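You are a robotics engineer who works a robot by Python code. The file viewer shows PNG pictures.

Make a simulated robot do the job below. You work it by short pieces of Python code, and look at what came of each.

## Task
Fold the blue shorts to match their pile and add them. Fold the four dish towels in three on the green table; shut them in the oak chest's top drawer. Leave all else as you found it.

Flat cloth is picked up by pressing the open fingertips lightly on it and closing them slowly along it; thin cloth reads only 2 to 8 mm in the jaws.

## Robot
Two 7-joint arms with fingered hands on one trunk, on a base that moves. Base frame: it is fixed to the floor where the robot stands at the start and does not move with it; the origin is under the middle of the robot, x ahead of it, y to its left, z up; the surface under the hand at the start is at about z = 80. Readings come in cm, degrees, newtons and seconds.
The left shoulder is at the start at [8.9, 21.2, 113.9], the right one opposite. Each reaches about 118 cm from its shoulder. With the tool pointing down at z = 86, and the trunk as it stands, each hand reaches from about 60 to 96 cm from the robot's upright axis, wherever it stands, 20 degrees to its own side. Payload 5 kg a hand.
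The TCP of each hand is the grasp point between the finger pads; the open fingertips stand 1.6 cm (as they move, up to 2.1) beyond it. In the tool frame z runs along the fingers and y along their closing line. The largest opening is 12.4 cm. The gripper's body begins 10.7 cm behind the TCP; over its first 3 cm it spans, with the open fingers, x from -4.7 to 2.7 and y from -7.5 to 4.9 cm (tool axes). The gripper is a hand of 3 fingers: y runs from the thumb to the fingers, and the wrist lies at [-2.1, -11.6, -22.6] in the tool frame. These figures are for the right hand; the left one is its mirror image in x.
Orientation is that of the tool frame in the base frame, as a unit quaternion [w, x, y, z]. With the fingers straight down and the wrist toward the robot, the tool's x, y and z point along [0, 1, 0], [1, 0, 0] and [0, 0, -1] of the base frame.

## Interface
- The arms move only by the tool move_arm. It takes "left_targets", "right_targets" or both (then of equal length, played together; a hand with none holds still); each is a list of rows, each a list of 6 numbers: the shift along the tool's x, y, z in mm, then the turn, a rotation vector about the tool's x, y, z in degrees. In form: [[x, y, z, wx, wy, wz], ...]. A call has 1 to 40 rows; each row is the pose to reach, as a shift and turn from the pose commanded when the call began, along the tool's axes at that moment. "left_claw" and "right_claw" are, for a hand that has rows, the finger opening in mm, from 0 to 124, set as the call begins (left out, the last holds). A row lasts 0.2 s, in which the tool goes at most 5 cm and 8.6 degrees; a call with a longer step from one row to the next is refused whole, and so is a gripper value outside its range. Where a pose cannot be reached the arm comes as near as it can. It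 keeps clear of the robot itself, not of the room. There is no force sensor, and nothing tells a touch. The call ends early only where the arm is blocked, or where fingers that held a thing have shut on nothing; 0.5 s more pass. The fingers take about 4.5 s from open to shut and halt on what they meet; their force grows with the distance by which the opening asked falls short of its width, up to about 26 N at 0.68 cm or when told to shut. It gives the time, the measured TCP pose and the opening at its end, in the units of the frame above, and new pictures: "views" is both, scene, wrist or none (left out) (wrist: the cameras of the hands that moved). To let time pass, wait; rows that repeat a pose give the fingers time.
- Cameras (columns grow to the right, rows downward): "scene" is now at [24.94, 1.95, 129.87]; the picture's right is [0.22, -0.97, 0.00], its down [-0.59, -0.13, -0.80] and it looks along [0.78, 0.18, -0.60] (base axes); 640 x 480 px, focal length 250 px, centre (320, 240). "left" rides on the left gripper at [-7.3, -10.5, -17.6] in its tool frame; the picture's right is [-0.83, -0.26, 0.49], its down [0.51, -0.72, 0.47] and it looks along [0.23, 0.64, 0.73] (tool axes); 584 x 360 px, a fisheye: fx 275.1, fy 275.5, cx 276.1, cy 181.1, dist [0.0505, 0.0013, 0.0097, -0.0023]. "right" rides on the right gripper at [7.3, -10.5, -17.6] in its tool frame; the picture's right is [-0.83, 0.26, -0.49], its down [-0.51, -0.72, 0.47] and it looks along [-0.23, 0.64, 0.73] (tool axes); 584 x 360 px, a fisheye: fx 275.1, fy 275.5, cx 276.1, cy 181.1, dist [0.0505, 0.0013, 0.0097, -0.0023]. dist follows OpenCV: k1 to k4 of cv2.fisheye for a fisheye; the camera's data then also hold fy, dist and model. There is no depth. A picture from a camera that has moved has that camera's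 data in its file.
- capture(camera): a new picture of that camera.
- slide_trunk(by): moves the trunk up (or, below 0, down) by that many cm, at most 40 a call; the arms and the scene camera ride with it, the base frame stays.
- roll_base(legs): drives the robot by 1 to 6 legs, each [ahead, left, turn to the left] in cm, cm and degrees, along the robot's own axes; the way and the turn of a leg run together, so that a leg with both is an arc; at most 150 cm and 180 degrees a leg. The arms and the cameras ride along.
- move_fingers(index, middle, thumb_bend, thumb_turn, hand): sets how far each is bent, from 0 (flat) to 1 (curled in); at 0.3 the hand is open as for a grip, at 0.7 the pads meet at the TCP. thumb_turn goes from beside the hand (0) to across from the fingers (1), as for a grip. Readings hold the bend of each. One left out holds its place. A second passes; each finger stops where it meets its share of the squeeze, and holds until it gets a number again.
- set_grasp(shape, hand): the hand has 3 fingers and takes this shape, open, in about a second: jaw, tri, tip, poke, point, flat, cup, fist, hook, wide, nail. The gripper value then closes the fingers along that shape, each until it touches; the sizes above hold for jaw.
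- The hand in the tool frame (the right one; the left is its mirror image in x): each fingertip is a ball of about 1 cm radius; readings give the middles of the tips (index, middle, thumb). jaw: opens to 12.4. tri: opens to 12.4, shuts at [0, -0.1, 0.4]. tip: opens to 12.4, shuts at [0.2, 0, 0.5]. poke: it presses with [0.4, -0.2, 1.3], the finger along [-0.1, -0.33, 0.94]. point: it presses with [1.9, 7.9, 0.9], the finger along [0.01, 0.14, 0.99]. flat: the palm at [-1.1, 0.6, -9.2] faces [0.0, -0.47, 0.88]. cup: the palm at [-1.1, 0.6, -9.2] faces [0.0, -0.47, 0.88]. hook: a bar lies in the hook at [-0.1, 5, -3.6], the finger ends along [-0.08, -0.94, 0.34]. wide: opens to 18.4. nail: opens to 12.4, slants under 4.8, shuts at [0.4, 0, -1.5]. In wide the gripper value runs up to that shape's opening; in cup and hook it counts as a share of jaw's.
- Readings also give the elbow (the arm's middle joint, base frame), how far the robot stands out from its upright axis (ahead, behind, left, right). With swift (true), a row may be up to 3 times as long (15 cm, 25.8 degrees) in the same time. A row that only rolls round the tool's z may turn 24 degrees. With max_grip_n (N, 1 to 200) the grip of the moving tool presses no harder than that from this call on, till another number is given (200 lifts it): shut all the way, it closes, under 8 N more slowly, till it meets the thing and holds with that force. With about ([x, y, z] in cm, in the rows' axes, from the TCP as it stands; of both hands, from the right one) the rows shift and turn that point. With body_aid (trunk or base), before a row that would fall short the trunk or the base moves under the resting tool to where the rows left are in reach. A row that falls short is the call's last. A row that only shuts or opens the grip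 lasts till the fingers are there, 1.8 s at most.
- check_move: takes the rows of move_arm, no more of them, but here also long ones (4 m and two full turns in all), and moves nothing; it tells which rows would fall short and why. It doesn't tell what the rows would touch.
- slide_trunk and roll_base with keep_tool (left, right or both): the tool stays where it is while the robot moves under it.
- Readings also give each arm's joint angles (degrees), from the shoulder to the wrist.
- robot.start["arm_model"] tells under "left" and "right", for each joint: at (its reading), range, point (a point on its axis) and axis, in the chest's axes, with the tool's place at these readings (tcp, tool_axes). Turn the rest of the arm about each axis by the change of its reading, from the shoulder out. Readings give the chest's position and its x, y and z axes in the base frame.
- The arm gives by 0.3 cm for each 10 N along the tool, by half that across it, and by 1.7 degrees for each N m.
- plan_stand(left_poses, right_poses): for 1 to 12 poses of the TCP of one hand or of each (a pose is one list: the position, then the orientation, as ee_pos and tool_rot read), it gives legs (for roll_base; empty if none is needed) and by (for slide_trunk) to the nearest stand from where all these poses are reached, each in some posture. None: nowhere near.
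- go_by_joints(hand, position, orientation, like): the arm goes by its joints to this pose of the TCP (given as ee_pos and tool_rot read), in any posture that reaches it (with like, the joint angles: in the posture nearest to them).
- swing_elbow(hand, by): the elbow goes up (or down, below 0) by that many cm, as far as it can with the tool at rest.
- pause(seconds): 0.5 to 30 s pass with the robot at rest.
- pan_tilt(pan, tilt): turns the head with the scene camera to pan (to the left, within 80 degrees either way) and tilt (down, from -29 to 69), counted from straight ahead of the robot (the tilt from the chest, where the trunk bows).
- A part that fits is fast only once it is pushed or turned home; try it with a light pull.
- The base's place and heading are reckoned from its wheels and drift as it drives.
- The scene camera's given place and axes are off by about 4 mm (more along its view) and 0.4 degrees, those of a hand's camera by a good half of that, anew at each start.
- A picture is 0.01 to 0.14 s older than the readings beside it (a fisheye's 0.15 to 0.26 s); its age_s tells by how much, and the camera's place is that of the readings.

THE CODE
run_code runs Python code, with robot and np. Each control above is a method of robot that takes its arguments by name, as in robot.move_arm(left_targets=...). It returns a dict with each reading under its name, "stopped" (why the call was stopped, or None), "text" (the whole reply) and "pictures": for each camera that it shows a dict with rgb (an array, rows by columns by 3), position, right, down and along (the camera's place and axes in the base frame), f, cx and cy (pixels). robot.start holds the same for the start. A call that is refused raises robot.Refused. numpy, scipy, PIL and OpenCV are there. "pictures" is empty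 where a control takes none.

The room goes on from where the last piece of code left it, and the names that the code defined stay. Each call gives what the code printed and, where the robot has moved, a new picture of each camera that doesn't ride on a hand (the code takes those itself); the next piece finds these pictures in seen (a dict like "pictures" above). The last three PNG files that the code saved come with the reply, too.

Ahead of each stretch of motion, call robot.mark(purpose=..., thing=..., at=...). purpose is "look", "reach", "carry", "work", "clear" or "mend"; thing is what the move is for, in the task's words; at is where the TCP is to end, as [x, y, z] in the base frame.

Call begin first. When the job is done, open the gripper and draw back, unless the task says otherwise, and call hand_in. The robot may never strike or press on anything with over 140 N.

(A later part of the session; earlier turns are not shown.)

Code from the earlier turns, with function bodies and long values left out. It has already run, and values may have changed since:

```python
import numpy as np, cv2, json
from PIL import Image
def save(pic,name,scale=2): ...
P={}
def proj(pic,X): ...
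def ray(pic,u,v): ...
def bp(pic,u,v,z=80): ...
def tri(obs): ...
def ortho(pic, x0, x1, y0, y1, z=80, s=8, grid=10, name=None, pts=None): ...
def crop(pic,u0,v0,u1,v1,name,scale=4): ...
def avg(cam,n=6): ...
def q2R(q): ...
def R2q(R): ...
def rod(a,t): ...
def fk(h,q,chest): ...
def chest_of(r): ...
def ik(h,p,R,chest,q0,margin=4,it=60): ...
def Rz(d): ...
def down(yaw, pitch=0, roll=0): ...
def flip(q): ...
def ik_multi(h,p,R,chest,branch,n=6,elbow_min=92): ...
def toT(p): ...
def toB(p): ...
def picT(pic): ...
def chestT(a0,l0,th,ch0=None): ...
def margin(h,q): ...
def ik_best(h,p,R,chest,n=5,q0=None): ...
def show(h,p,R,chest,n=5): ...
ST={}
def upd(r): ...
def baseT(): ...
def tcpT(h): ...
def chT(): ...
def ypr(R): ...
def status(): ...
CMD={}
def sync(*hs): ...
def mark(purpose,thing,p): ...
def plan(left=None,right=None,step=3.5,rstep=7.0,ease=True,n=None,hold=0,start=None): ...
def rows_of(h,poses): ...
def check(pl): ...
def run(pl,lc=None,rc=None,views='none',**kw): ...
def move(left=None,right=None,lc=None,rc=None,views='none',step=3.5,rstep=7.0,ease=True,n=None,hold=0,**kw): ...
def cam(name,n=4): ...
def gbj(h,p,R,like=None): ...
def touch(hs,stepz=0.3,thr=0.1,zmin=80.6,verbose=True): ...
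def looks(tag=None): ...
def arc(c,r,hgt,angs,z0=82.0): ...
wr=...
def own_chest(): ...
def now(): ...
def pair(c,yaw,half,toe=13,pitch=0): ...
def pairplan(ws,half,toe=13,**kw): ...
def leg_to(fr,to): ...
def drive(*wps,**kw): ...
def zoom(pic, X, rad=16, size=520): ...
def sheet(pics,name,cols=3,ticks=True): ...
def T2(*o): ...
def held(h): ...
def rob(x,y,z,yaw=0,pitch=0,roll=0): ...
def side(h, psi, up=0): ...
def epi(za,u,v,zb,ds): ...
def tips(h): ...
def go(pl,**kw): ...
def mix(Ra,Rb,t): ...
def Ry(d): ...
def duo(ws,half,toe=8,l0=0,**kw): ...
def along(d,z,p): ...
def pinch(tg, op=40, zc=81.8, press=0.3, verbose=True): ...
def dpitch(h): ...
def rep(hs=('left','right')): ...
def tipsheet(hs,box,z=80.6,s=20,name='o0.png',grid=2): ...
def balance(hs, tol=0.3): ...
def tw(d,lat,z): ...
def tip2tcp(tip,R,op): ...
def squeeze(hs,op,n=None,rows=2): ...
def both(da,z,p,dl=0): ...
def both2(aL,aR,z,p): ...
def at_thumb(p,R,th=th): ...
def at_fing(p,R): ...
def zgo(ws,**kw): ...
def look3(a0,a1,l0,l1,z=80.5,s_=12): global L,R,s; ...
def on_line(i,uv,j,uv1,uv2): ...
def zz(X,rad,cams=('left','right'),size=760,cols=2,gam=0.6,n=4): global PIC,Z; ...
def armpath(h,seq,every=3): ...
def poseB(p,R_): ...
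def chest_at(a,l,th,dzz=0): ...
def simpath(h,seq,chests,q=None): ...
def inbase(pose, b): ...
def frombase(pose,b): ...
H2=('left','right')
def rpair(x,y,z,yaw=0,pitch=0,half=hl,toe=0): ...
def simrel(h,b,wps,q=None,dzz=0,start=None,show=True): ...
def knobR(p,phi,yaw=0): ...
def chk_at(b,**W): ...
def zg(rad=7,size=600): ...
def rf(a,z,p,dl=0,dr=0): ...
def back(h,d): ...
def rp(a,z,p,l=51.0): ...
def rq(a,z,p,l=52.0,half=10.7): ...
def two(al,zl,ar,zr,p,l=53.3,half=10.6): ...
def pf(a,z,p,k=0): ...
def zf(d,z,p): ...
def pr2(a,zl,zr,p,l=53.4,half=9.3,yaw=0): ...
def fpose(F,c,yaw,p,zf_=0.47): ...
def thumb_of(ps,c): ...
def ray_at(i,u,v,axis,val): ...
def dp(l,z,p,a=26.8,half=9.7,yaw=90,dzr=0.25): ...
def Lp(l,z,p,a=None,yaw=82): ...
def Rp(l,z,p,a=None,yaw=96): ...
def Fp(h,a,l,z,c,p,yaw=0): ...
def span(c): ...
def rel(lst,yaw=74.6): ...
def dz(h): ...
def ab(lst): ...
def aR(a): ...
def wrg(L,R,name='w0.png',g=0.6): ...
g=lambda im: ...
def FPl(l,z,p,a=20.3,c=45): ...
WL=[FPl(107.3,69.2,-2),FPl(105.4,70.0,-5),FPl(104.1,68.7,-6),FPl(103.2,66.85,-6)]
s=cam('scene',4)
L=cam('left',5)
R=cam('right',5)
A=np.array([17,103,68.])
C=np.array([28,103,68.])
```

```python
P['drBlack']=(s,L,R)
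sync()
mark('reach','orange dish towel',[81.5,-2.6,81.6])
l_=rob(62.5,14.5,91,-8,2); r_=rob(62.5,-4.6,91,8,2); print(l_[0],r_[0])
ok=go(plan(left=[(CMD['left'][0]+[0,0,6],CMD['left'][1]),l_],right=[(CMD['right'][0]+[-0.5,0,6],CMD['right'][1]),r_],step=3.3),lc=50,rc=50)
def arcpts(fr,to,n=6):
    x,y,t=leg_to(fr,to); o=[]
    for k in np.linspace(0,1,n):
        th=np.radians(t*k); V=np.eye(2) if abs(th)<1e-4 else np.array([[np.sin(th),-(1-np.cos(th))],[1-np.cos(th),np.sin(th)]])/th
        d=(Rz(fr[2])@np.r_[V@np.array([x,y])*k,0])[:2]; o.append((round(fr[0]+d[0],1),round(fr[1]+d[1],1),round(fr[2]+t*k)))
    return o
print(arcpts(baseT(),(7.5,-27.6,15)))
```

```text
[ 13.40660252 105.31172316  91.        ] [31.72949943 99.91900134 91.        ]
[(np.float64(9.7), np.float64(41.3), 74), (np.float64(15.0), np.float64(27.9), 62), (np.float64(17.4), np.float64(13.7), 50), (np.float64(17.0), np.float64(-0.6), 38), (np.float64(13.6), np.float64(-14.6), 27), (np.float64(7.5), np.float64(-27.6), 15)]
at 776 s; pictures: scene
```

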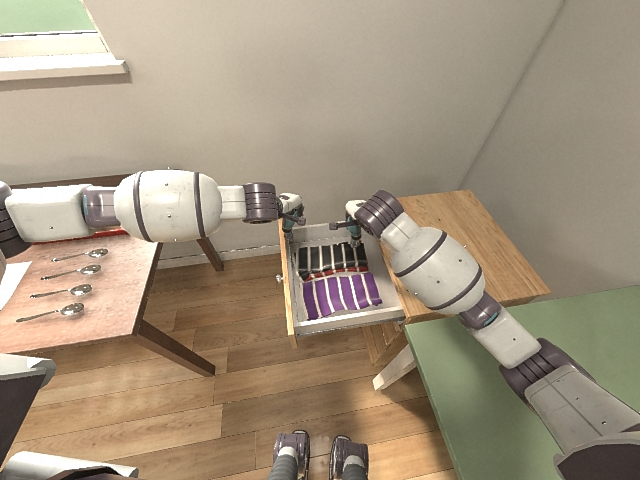

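```python
print(arcpts(baseT(),(6,7,44)),arcpts((6,7,44),(7.5,-27.6,15)))
r=drive((6,7,44),(7.5,-27.6,15)); status()
l_,r_=pair([79.5,-3.1,90],15,9.5,8,0)
ok=go(plan(left=[l_],right=[r_],step=3.5))
look3(58,96,-26,18,80.8,14)
```

```text
[(np.float64(9.7), np.float64(41.3), 74), (np.float64(10.4), np.float64(34.3), 68), (np.float64(10.3), np.float64(27.4), 62), (np.float64(9.6), np.float64(20.4), 56), (np.float64(8.1), np.float64(13.6), 50), (np.float64(6.0), np.float64(7.0), 44)] [(np.float64(6.0), np.float64(7.0), 44), (np.float64(7.7), np.float64(0.2), 38), (np.float64(8.7), np.float64(-6.7), 32), (np.float64(9.0), np.float64(-13.7), 27), (np.float64(8.6), np.float64(-20.7), 21), (np.float64(7.5), np.float64(-27.6), 15)]
t 780.6 base [7.9, -27.7, 14.7] chest [7.0, -28.2, 137.4] bow 9.1 travel [-55.4, 0.9] stopped None
   left [64.48, 2.06, 91.04] [6.6, 2.1, 0.0] w 4.88 q [77, 52, -94, 116, 29, -60, 74] elbow [23, 35, 124]
  right [69.25, -16.44, 91.02] [22.9, 2.2, 0.0] w 4.92 q [36, 27, -44, 114, 14, -83, 42] elbow [41, -61, 100]
at 783 s; pictures: scene, o1.png, w0.png
```

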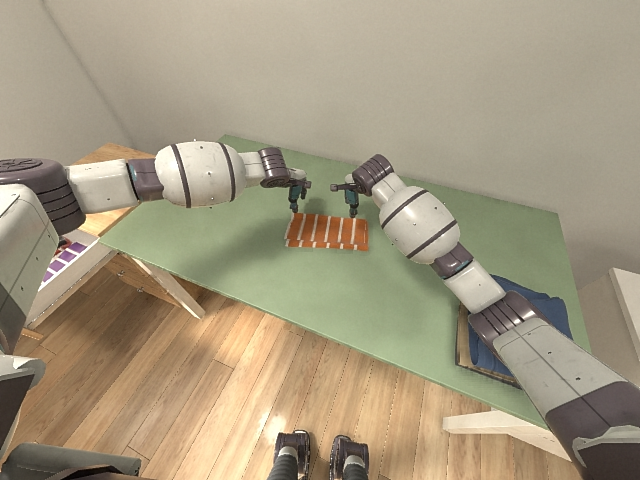

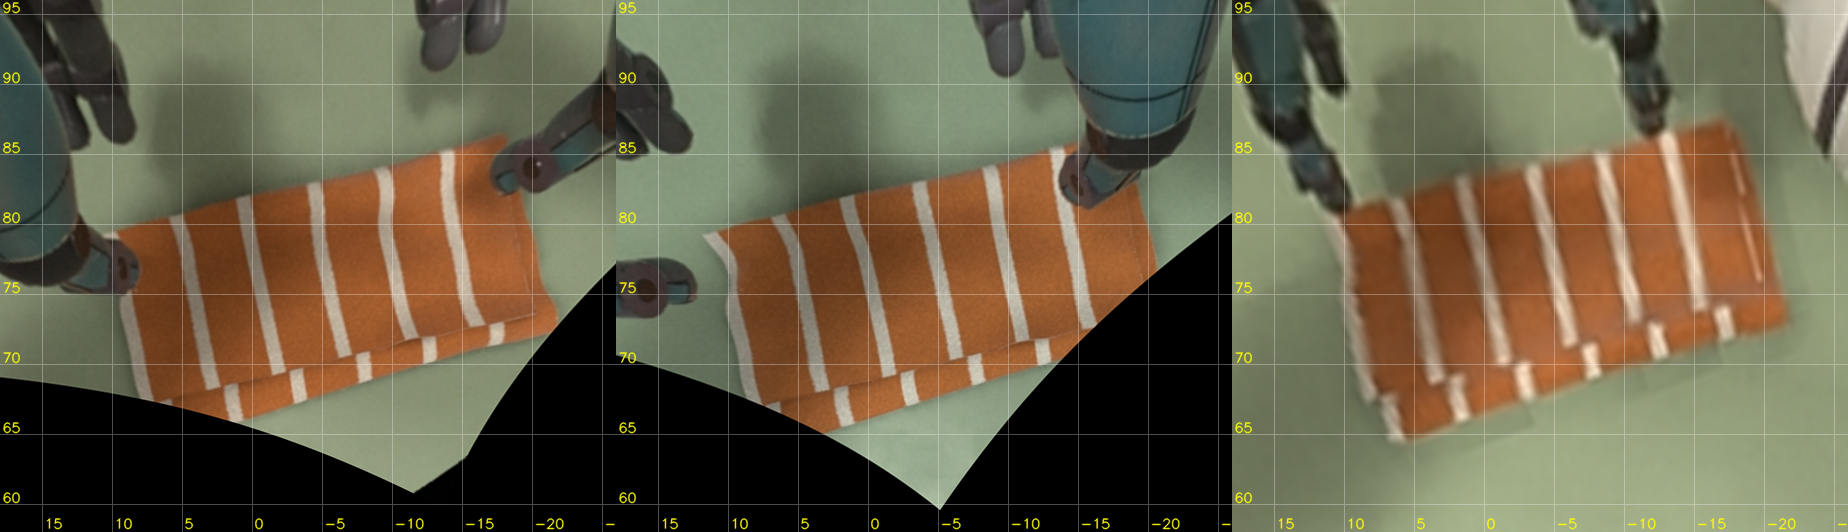

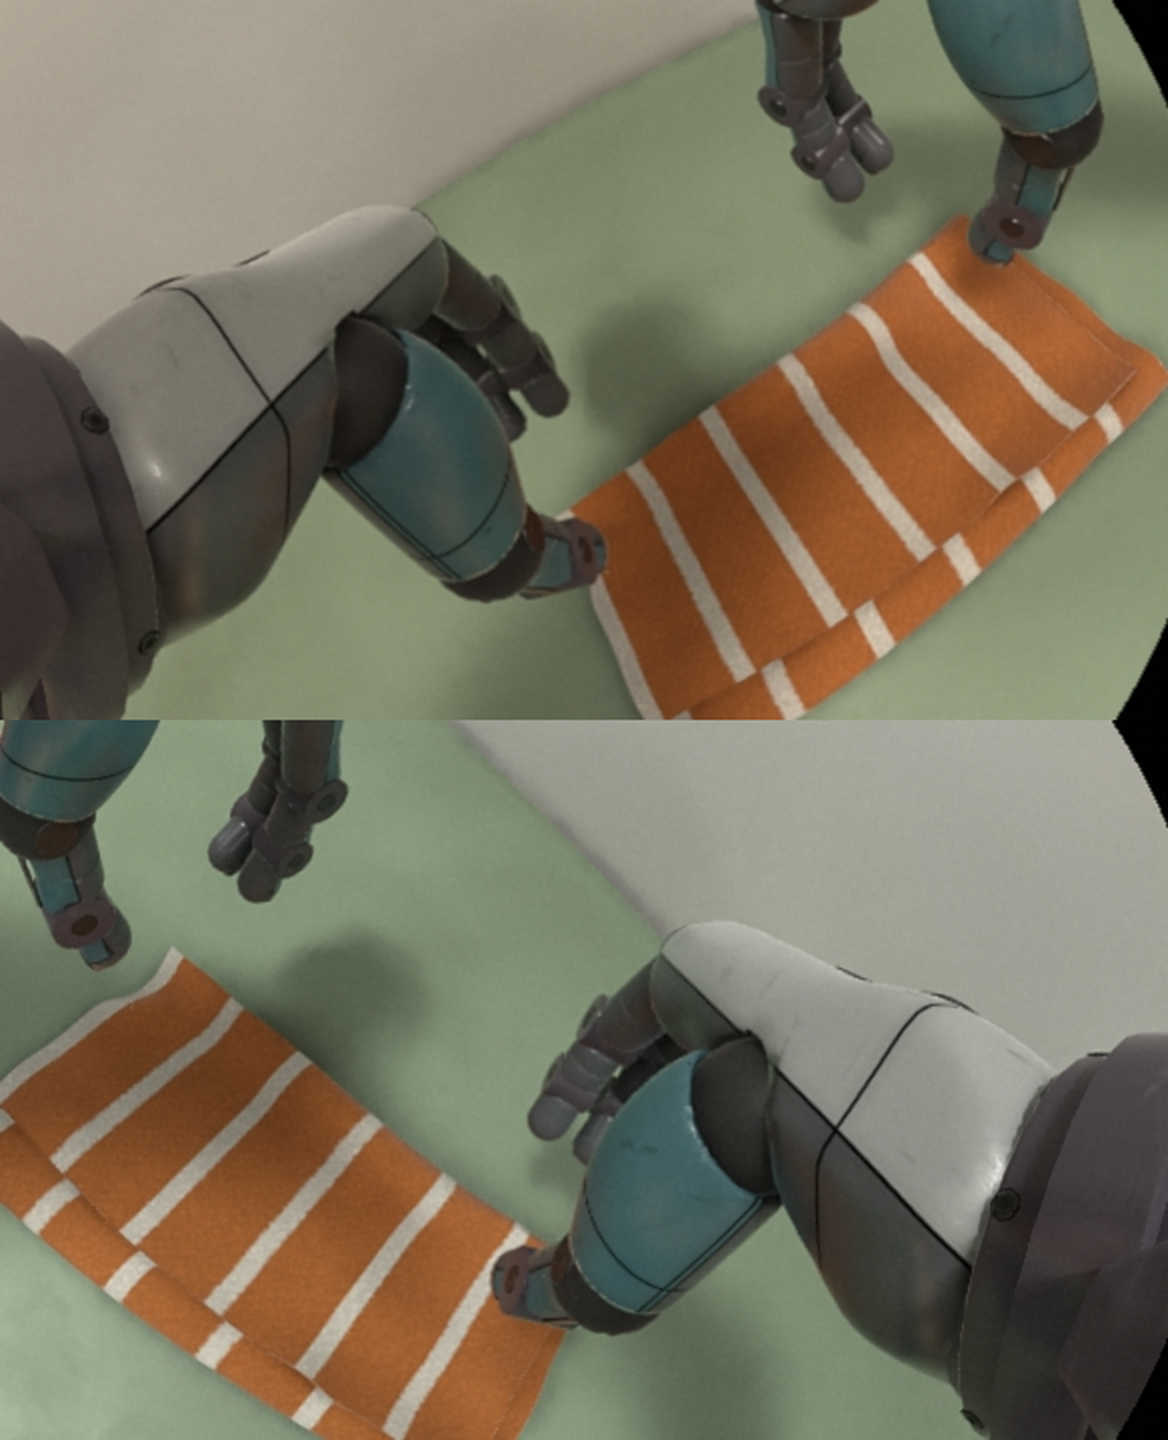

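```python
sync()
l_,r_=pair([80.7,-4.3,81.45],13.6,9.5,8,-2.2); r_=(r_[0]+[0,0,0.28],r_[1])
mark('reach','orange dish towel',[80.7,-4.3,81.6])
ok=go(plan(left=[(l_[0]+[0,0,3],l_[1]),l_],right=[(r_[0]+[0,0,3],r_[1]),r_],step=2.4),lc=50,rc=50)
rep(); print(np.round(tips('left'),2)); print(np.round(tips('right'),2))
zg(7)
```

```text
dev left [-0.05 -0.17  0.22]
  dev right [-0.02  0.07  0.3 ]
    left z 81.67 dz 0.22 dpitch 0.01 w 4.91 tips y,z [(3.53, 0.54), (3.48, 0.42), (-3.5, 0.3)]
    right z 82.03 dz 0.30 dpitch 0.25 w 4.96 tips y,z [(3.51, 0.5), (3.47, 0.51), (-3.52, 0.36)]
[[81.98  4.34 81.  ]
 [81.71  6.61 81.11]
 [74.93  4.4  81.5 ]]
[[ 85.81 -11.3   81.41]
 [ 86.69 -13.6   81.4 ]
 [ 79.63 -14.77  81.79]]
at 784 s; pictures: scene, z.png
```

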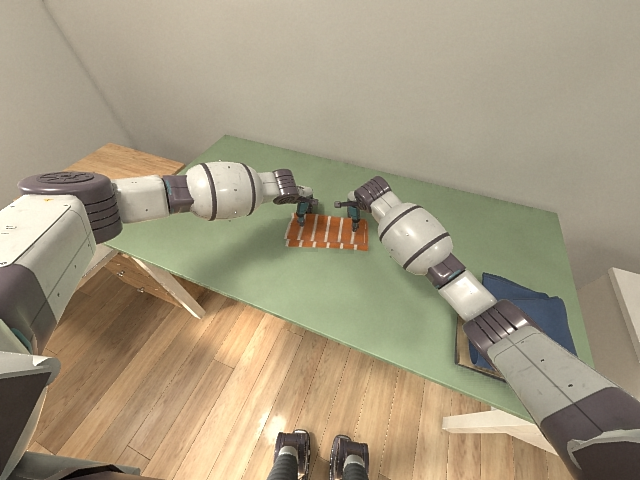

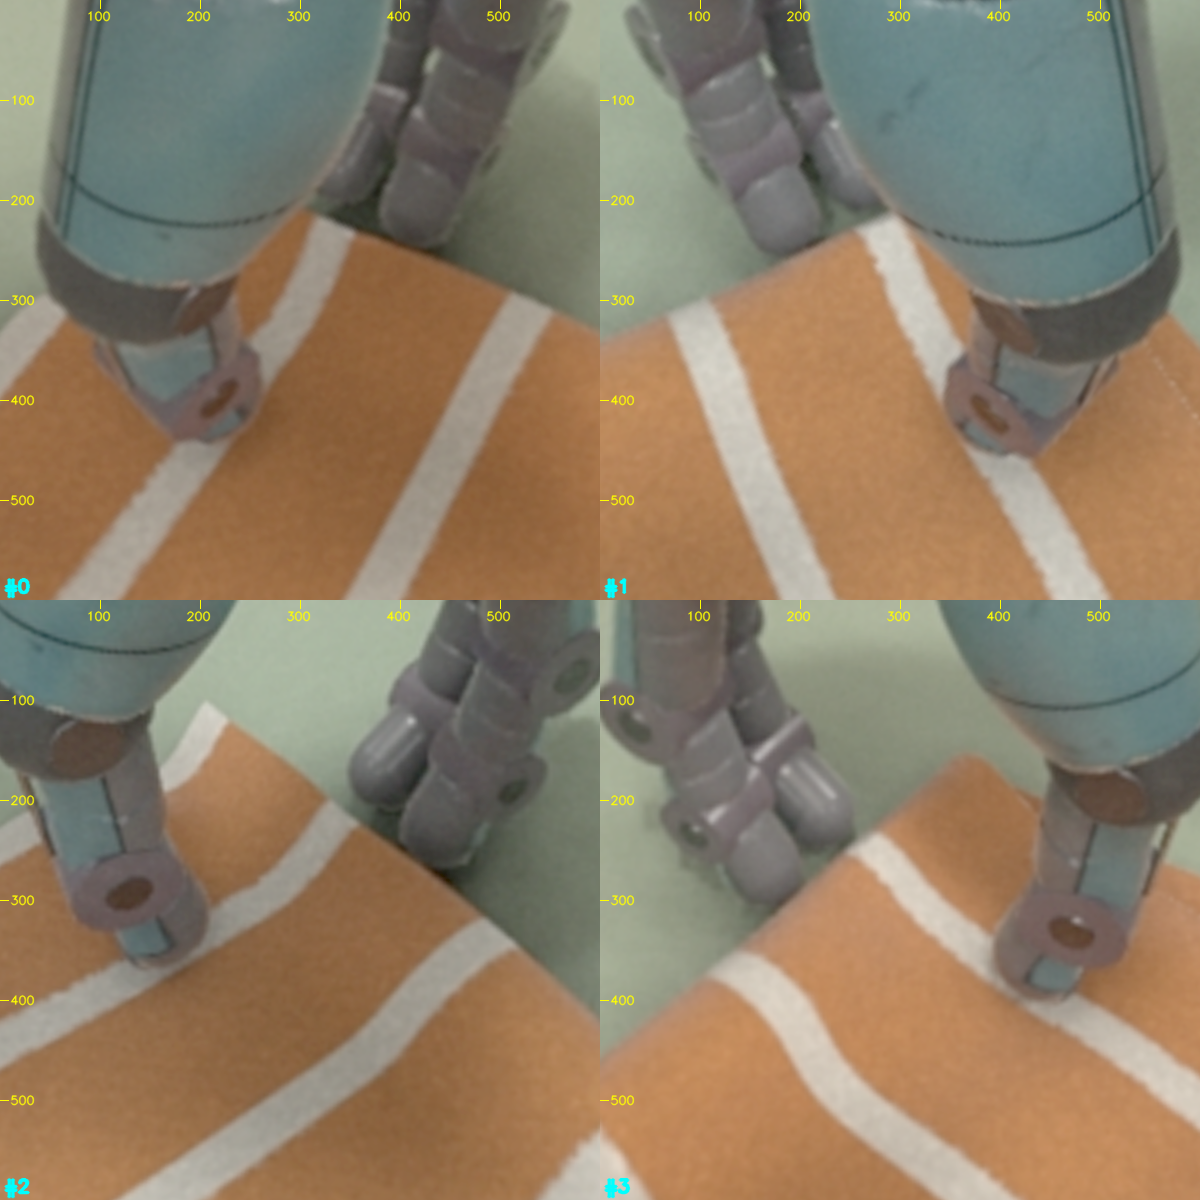

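```python
rowsL=[];rowsR=[]
for p in (-0.6,0.3,0.3,0.3,0.3,0.3):
    l_,r_=pair([80.7,-4.3,81.42],13.6,9.5,8,p); rowsL.append(l_); rowsR.append((r_[0]+[0,0,0.3],r_[1]))
ok=go({'left':rowsL,'right':rowsR},lc=20,rc=20,max_grip_n=6); rep()
squeeze(H2,0,200,rows=3); rep(); print(held('left'),held('right'))
mark('carry','orange dish towel',[80,-4.5,86.5])
l_,r_=pair([79.6,-4.55,86.5],13.6,9.5,8,0); r_=(r_[0]+[0,0,0.3],r_[1])
ok=go(plan(left=[l_],right=[r_],step=1.6)); print(held('left'),held('right'))
zg(9)
```

```text
dev left [-0.2  -0.18  0.16]
  dev right [-0.12  0.02  0.23]
    left z 81.58 dz 0.16 dpitch -0.59 w 2.53 tips y,z [(1.87, 0.35), (1.98, 0.42), (-1.95, 0.18)]
    right z 81.95 dz 0.23 dpitch -0.30 w 2.35 tips y,z [(1.8, 0.47), (2.04, 0.48), (-2.09, 0.28)]
  dev right [-0.03  0.07  0.26]
    left z 81.53 dz 0.11 dpitch -0.27 w 0.80 tips y,z [(1.36, 0.39), (1.03, 0.27), (-0.69, 0.06)]
    right z 81.98 dz 0.26 dpitch 0.01 w 1.06 tips y,z [(1.09, 0.35), (1.14, 0.36), (-1.0, 0.16)]
1.89 2.12
1.61 2.1
at 789 s; pictures: scene, z.png
```

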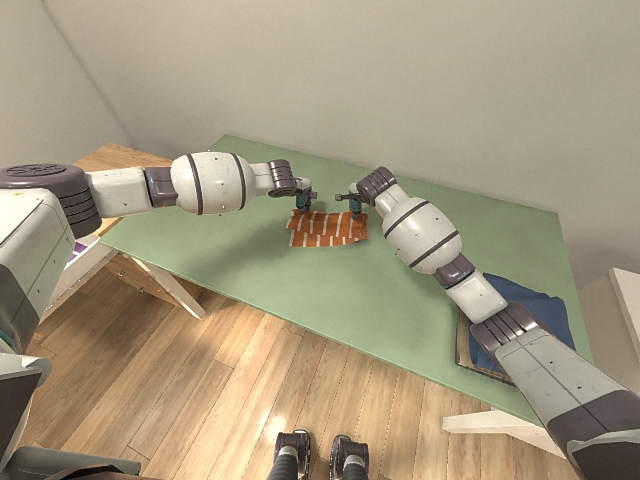

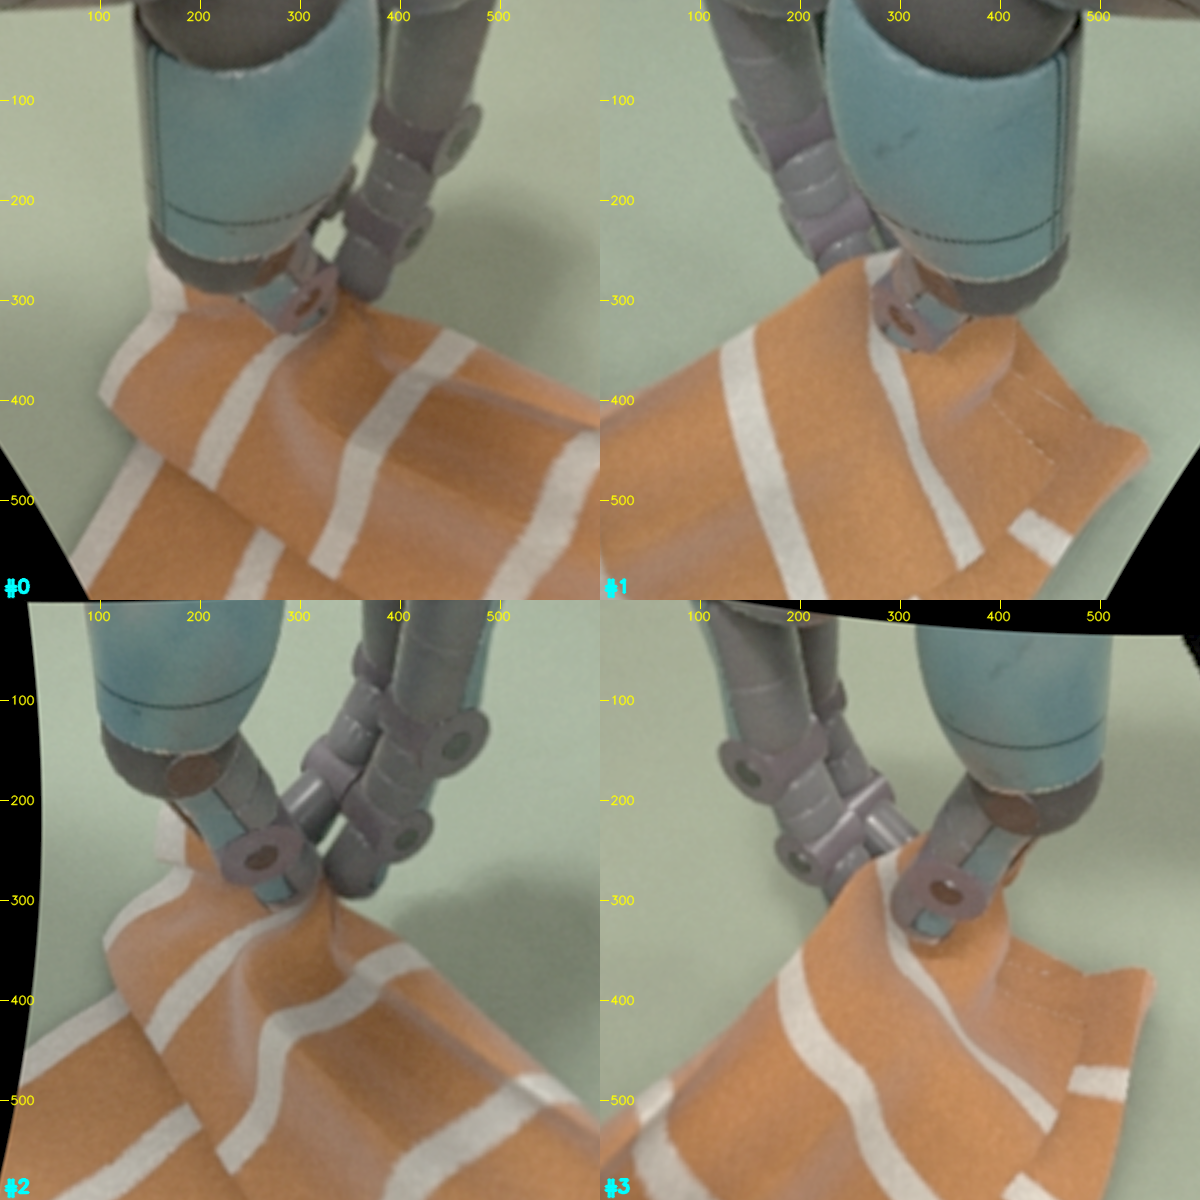

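```python
a=tcpT('left')[0]-[0,0,1.3]; m=(tcpT('left')[0]+tcpT('right')[0])/2-[3,0.7,4]
zz([a,a],3.5,cams=('left','right'),size=750,cols=2,n=8); print(ST['left_fingertips'],ST['right_fingertips'])
s=cam('scene',8); Image.fromarray(zoom(s,m,19,size=900)['rgb']).save('o1.png')
L=PIC['left'];R=PIC['right']; wr(L,R,'w0.png')
```

```text
[[-1.07, 1.15, 0.44], [1.65, 0.81, 0.45], [-0.26, -0.63, 0.17]] [[0.57, 1.15, 0.43], [-1.69, 1.12, 0.36], [0.14, -0.97, 0.24]]
at 789 s; pictures: z.png, o1.png, w0.png
```

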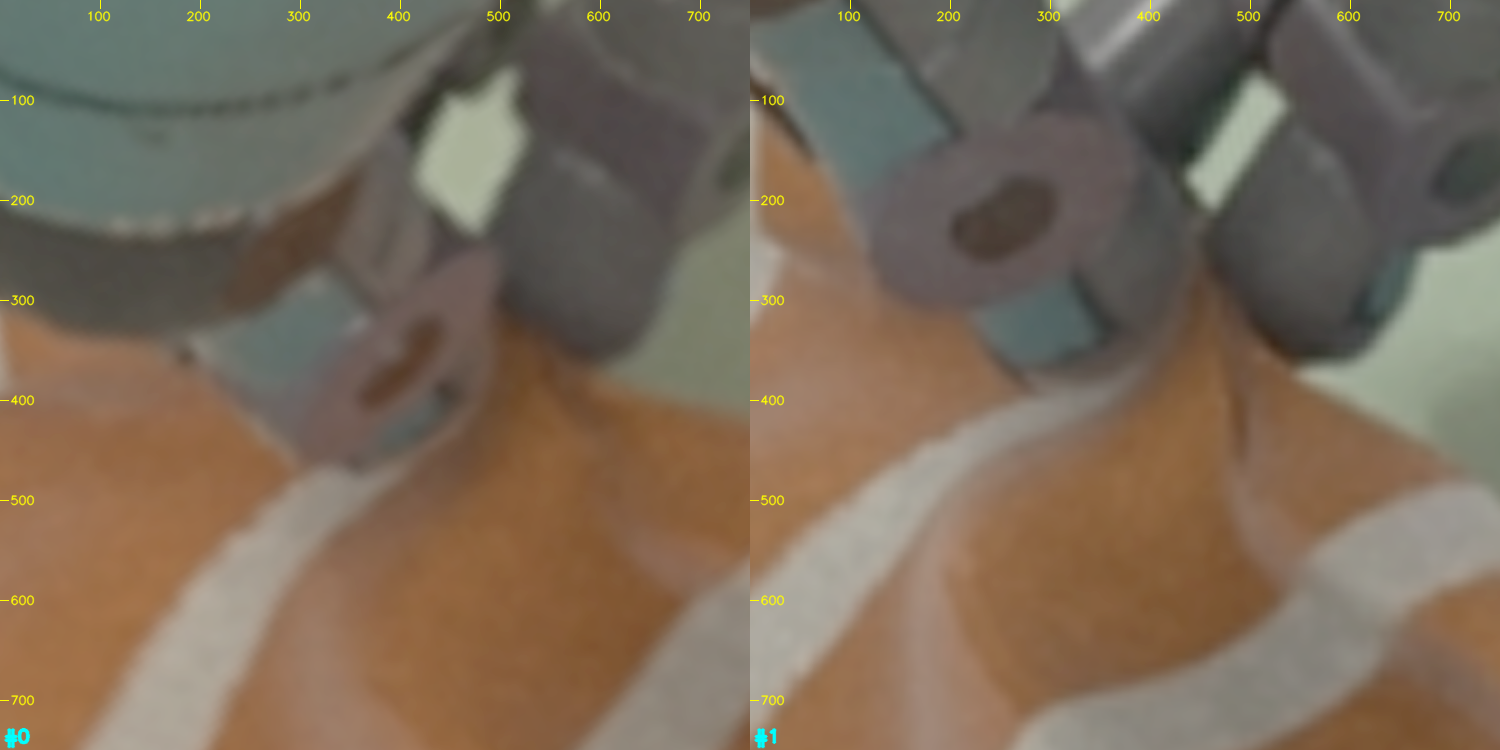

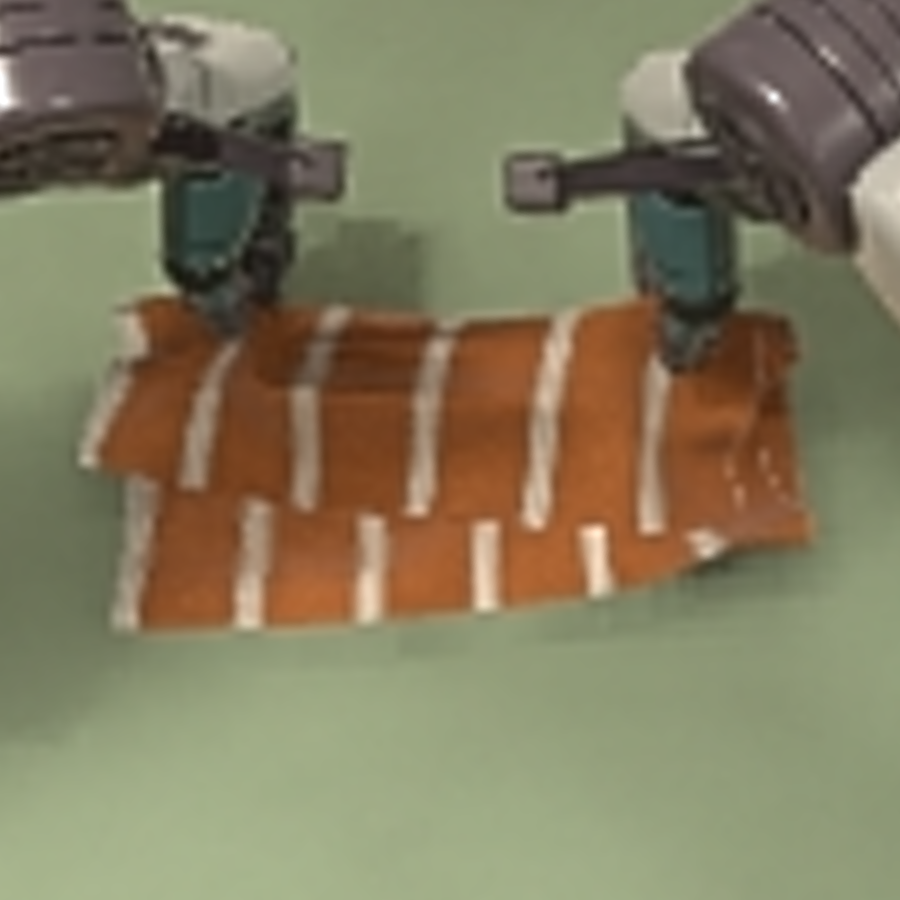

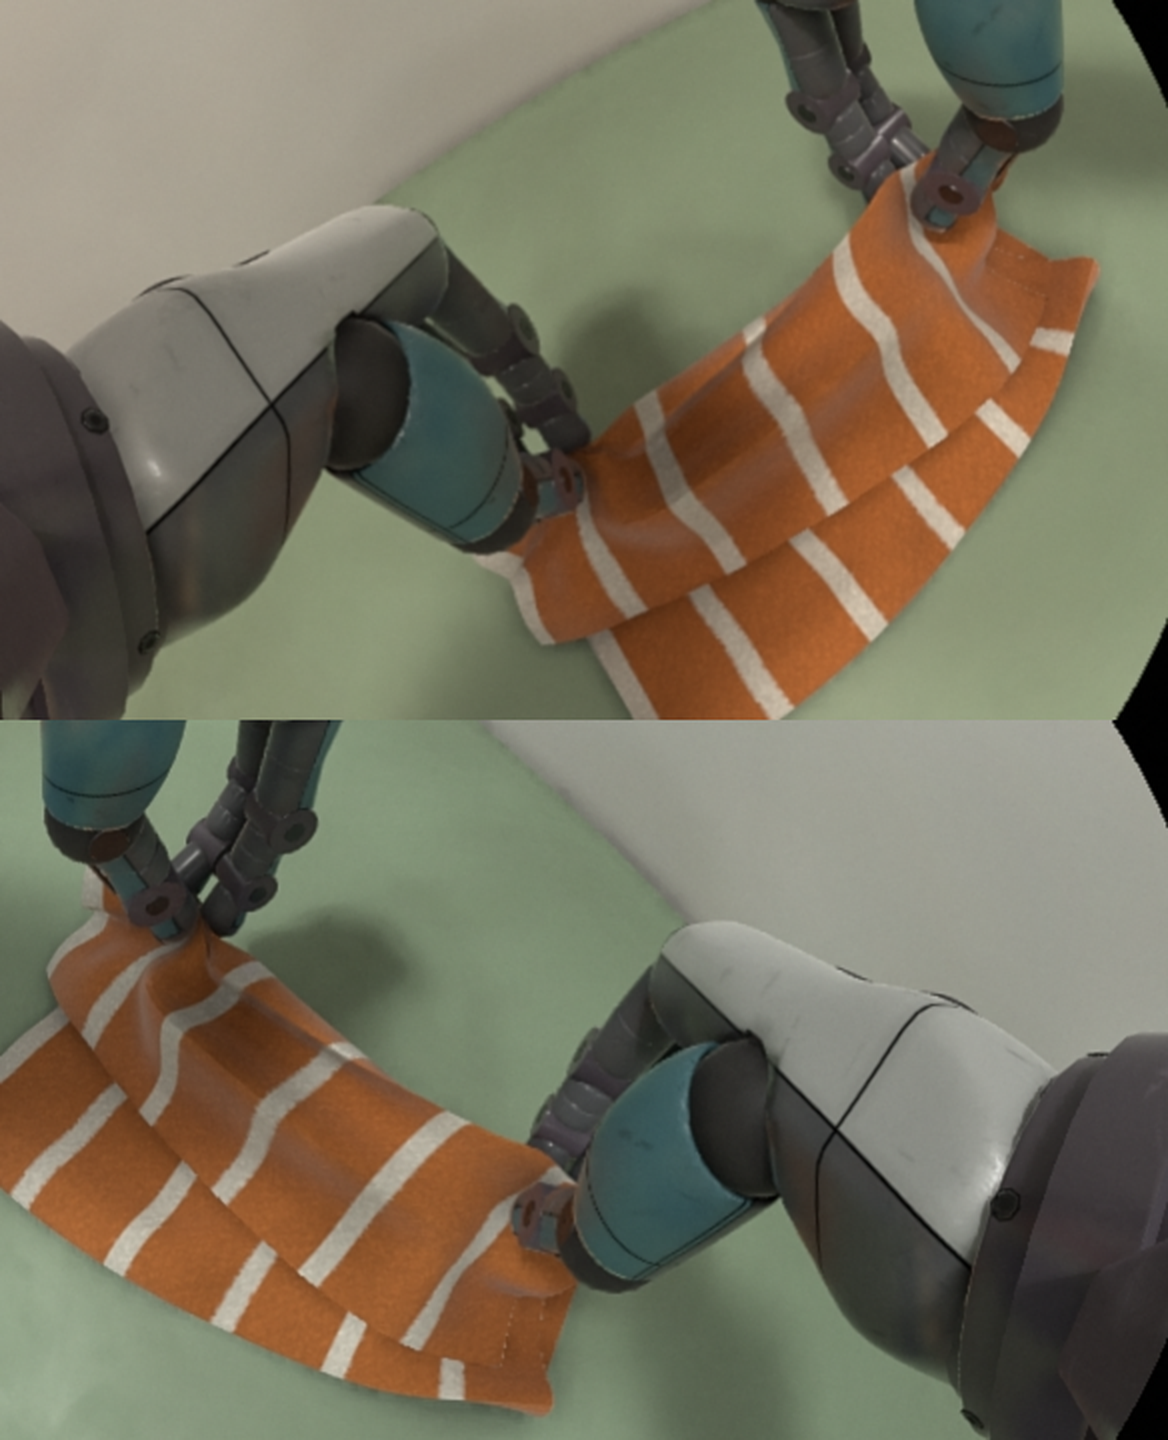

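```python
mark('mend','orange dish towel',[78.3,4.9,83.5])
l_,r_=pair([80.4,-4.37,82.0],13.6,9.5,8,0); r_=(r_[0]+[0.3,0.07,0.3],r_[1])
ok=go(plan(left=[l_],right=[r_],step=1.6))
rows=[(l_[0]+[0,0,z],l_[1]) for z in (0.05,0.1,0.2,0.4,0.8,1.3,1.8,2.1,2.2)]
ok=ok and go({'left':rows},lc=46)
s=cam('scene',6); L=cam('left',4); R=cam('right',4); wr(L,R,'w0.png')
Image.fromarray(np.hstack([ortho(q,62,92,-24,16,z=80.8,s=15,grid=5) for q in (L,R,s)])).save('o1.png')
```

```text
dev left [ 0.02 -0.18  0.33]
at 794 s; pictures: scene, w0.png, o1.png
```

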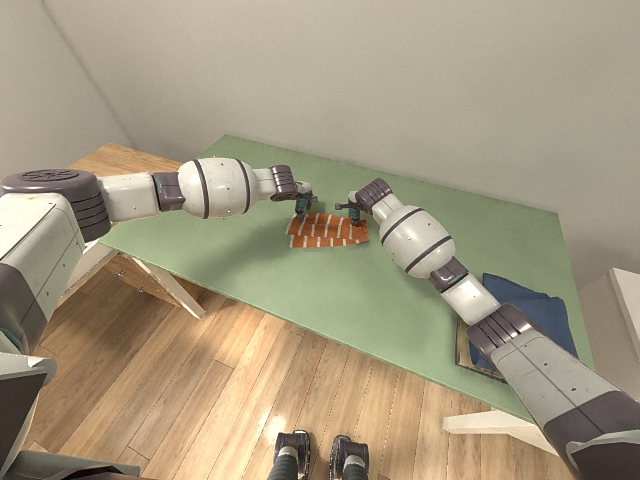

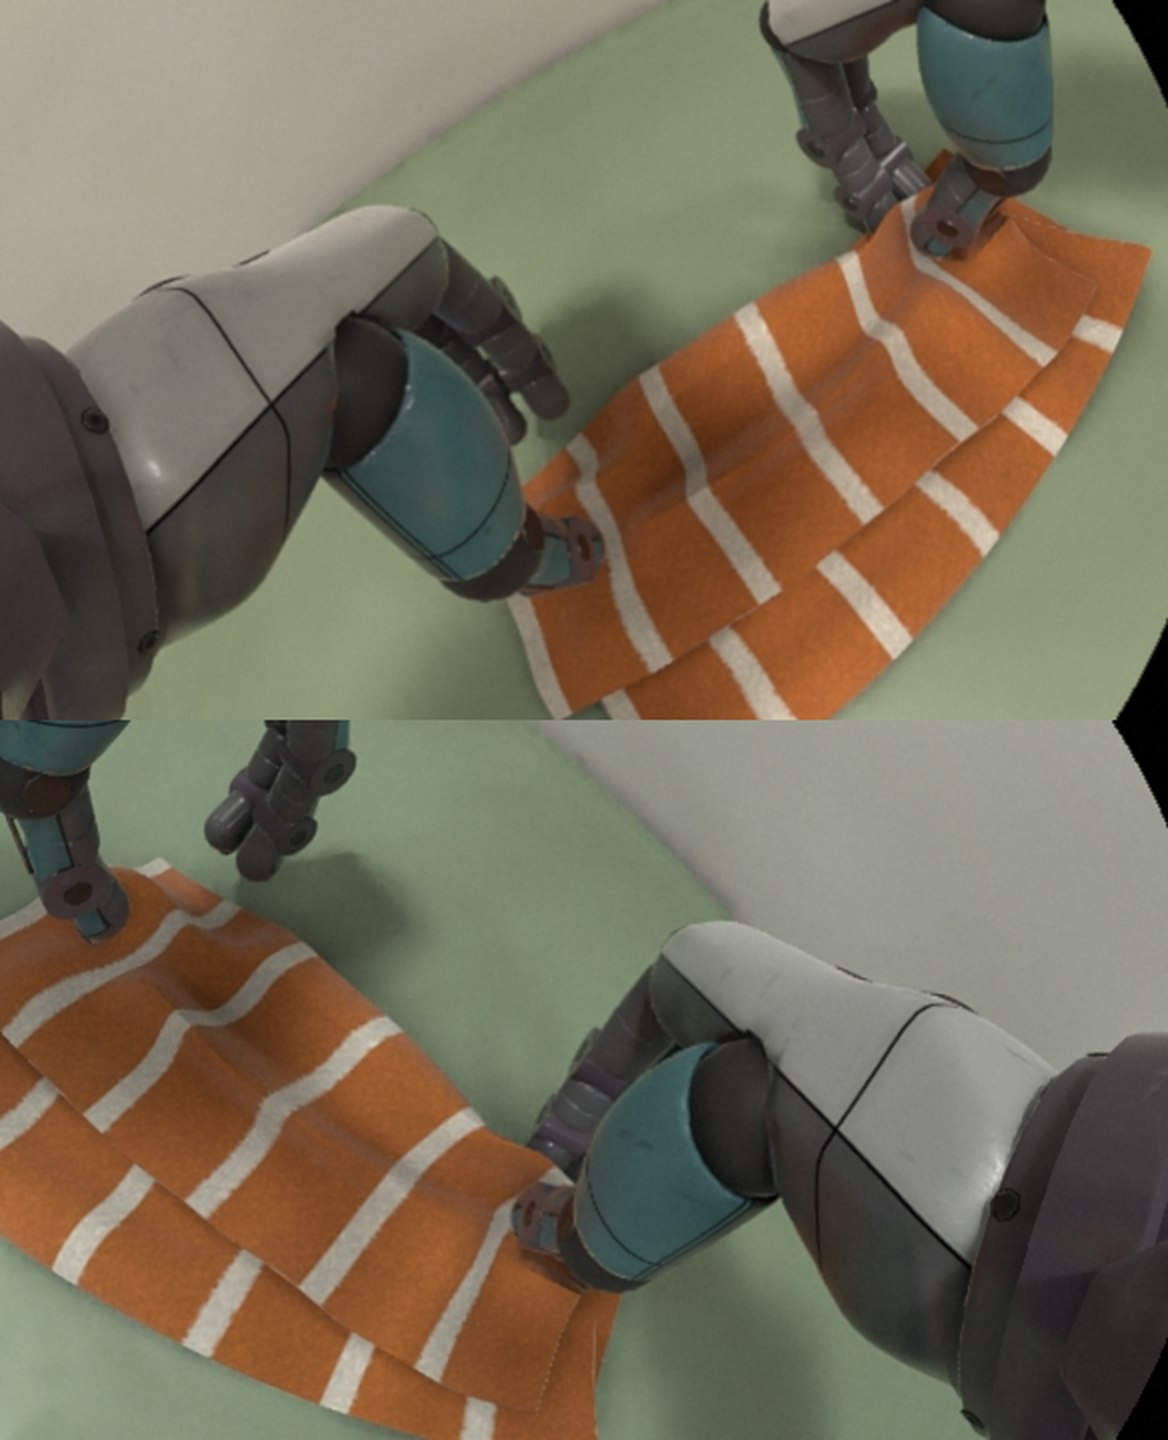

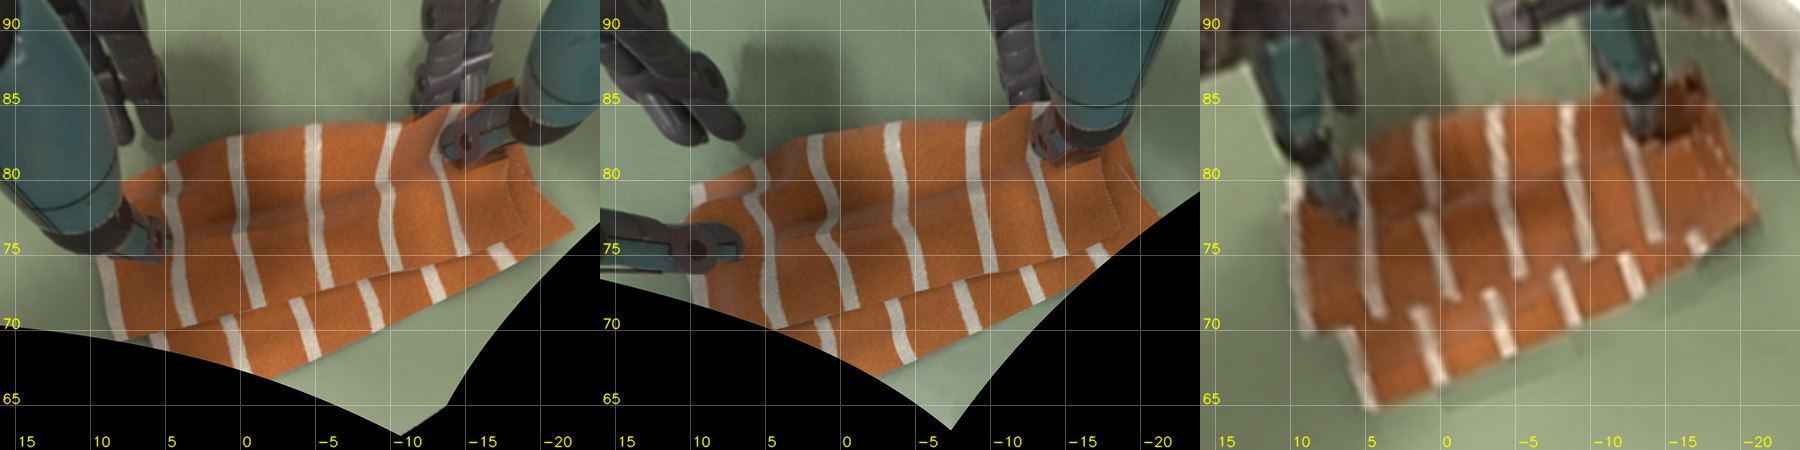

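```python
sync('left')
G_=fpose([80.6,4.9,80.8],46,6.5,0.8); print(G_[0],thumb_of(G_,46))
mark('mend','orange dish towel',G_[0])
ok=go(plan(left=[G_],step=1.5)); rep(); print(np.round(tips('left'),2))
a=tcpT('left')[0]-[0,0,1]; zz([a,a],7,cams=('left','right'),size=700,cols=2)
```

```text
[77.31898634  4.52617571 81.22393484] [74.05004169  4.15372652 80.77795448]
  dev left [ 0.05 -0.1   0.45]
    left z 81.67 dz 0.45 dpitch -0.16 w 4.70 tips y,z [(3.32, 0.53), (3.3, 0.48), (-3.28, 0.26)]
    right z 82.41 dz 0.11 dpitch 0.10 w 0.64 tips y,z [(1.15, 0.43), (1.03, 0.49), (-0.97, 0.24)]
[[80.76  4.06 81.18]
 [80.48  6.39 81.22]
 [74.11  4.11 81.37]]
at 795 s; pictures: scene, z.png
```

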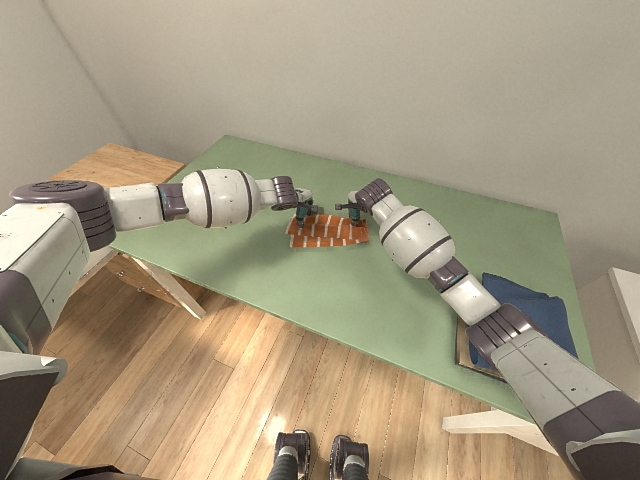

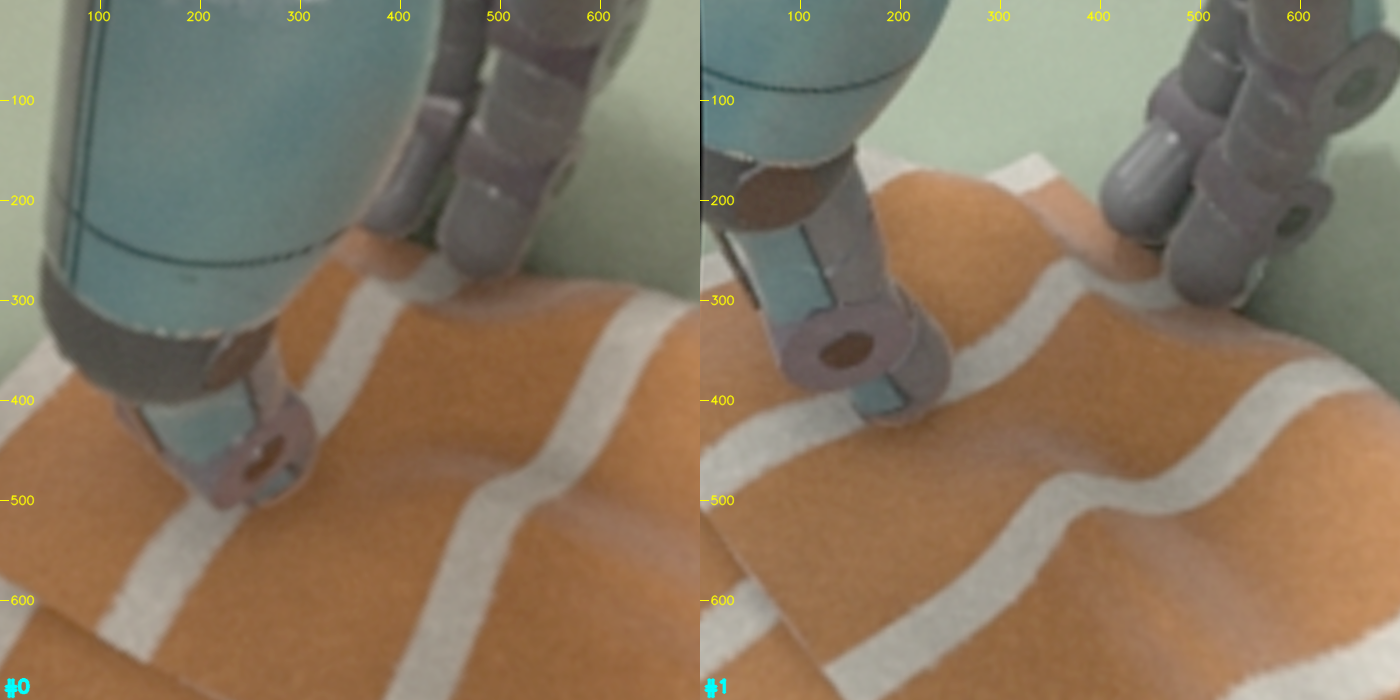

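```python
import inspect
print(now())
status()
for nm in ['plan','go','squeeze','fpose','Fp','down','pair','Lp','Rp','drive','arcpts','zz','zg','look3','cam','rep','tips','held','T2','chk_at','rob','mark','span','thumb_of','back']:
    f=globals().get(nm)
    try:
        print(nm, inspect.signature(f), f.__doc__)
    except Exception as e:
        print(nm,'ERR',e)
print(CMD)
```

```text
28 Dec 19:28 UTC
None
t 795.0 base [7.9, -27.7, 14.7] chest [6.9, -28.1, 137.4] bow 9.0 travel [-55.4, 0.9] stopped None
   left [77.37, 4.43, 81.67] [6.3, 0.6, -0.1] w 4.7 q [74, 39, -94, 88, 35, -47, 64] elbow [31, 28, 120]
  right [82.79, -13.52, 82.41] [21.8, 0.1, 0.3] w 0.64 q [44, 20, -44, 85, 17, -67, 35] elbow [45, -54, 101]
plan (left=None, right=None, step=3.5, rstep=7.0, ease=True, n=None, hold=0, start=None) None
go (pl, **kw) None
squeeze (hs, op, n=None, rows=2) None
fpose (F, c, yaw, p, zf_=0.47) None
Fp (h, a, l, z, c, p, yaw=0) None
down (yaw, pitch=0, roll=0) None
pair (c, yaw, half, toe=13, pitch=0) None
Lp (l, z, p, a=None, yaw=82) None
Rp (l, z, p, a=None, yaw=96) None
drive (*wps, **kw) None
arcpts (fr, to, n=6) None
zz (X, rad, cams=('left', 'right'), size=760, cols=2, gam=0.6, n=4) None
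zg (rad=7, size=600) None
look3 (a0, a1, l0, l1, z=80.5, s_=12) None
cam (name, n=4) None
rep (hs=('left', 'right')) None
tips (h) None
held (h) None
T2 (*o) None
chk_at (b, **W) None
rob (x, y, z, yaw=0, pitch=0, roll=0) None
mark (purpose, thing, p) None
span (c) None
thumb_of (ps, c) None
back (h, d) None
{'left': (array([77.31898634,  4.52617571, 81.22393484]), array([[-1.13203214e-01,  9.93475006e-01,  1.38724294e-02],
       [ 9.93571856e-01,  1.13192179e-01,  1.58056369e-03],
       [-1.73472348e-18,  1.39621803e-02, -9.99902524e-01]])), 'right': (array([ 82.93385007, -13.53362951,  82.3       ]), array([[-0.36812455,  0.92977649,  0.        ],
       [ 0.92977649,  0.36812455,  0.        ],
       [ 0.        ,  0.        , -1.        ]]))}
at 795 s; pictures: none, as the robot has not moved
```

```python
import dis
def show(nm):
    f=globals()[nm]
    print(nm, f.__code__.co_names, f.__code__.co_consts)
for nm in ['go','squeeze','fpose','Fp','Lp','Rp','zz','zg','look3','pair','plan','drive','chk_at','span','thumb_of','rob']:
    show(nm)
zg(9,700)
```

```text
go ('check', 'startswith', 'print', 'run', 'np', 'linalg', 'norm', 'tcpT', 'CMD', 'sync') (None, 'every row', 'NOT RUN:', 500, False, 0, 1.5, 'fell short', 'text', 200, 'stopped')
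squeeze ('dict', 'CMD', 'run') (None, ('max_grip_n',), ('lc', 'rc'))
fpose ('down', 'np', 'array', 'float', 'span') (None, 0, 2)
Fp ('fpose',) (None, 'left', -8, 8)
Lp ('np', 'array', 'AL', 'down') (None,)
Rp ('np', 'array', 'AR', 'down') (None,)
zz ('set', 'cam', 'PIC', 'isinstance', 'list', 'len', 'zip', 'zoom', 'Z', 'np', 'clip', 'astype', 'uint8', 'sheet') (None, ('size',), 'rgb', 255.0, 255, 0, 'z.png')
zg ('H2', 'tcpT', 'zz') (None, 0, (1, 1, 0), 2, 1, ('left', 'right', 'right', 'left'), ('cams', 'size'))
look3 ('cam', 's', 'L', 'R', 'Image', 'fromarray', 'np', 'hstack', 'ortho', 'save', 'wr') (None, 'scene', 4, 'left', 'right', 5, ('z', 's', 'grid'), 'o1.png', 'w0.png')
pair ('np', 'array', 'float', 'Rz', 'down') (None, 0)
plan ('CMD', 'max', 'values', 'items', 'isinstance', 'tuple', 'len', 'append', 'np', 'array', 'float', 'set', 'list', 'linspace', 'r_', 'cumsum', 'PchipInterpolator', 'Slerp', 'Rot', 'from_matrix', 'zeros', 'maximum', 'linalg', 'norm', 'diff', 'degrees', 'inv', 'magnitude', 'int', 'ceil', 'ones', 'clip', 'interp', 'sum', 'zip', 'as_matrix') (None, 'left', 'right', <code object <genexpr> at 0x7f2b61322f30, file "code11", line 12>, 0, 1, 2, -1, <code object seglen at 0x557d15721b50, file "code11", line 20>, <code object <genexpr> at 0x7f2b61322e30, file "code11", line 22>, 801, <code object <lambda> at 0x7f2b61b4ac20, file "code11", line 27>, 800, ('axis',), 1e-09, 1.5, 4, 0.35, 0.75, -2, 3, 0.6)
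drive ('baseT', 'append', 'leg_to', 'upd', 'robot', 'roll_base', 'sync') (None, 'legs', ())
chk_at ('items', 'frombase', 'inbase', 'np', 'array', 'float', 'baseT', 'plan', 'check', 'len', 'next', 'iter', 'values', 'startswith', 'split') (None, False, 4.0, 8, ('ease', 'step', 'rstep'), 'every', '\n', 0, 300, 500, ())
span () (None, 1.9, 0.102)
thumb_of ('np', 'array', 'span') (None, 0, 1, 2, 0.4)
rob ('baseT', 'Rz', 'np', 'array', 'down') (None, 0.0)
at 795 s; pictures: z.png
```

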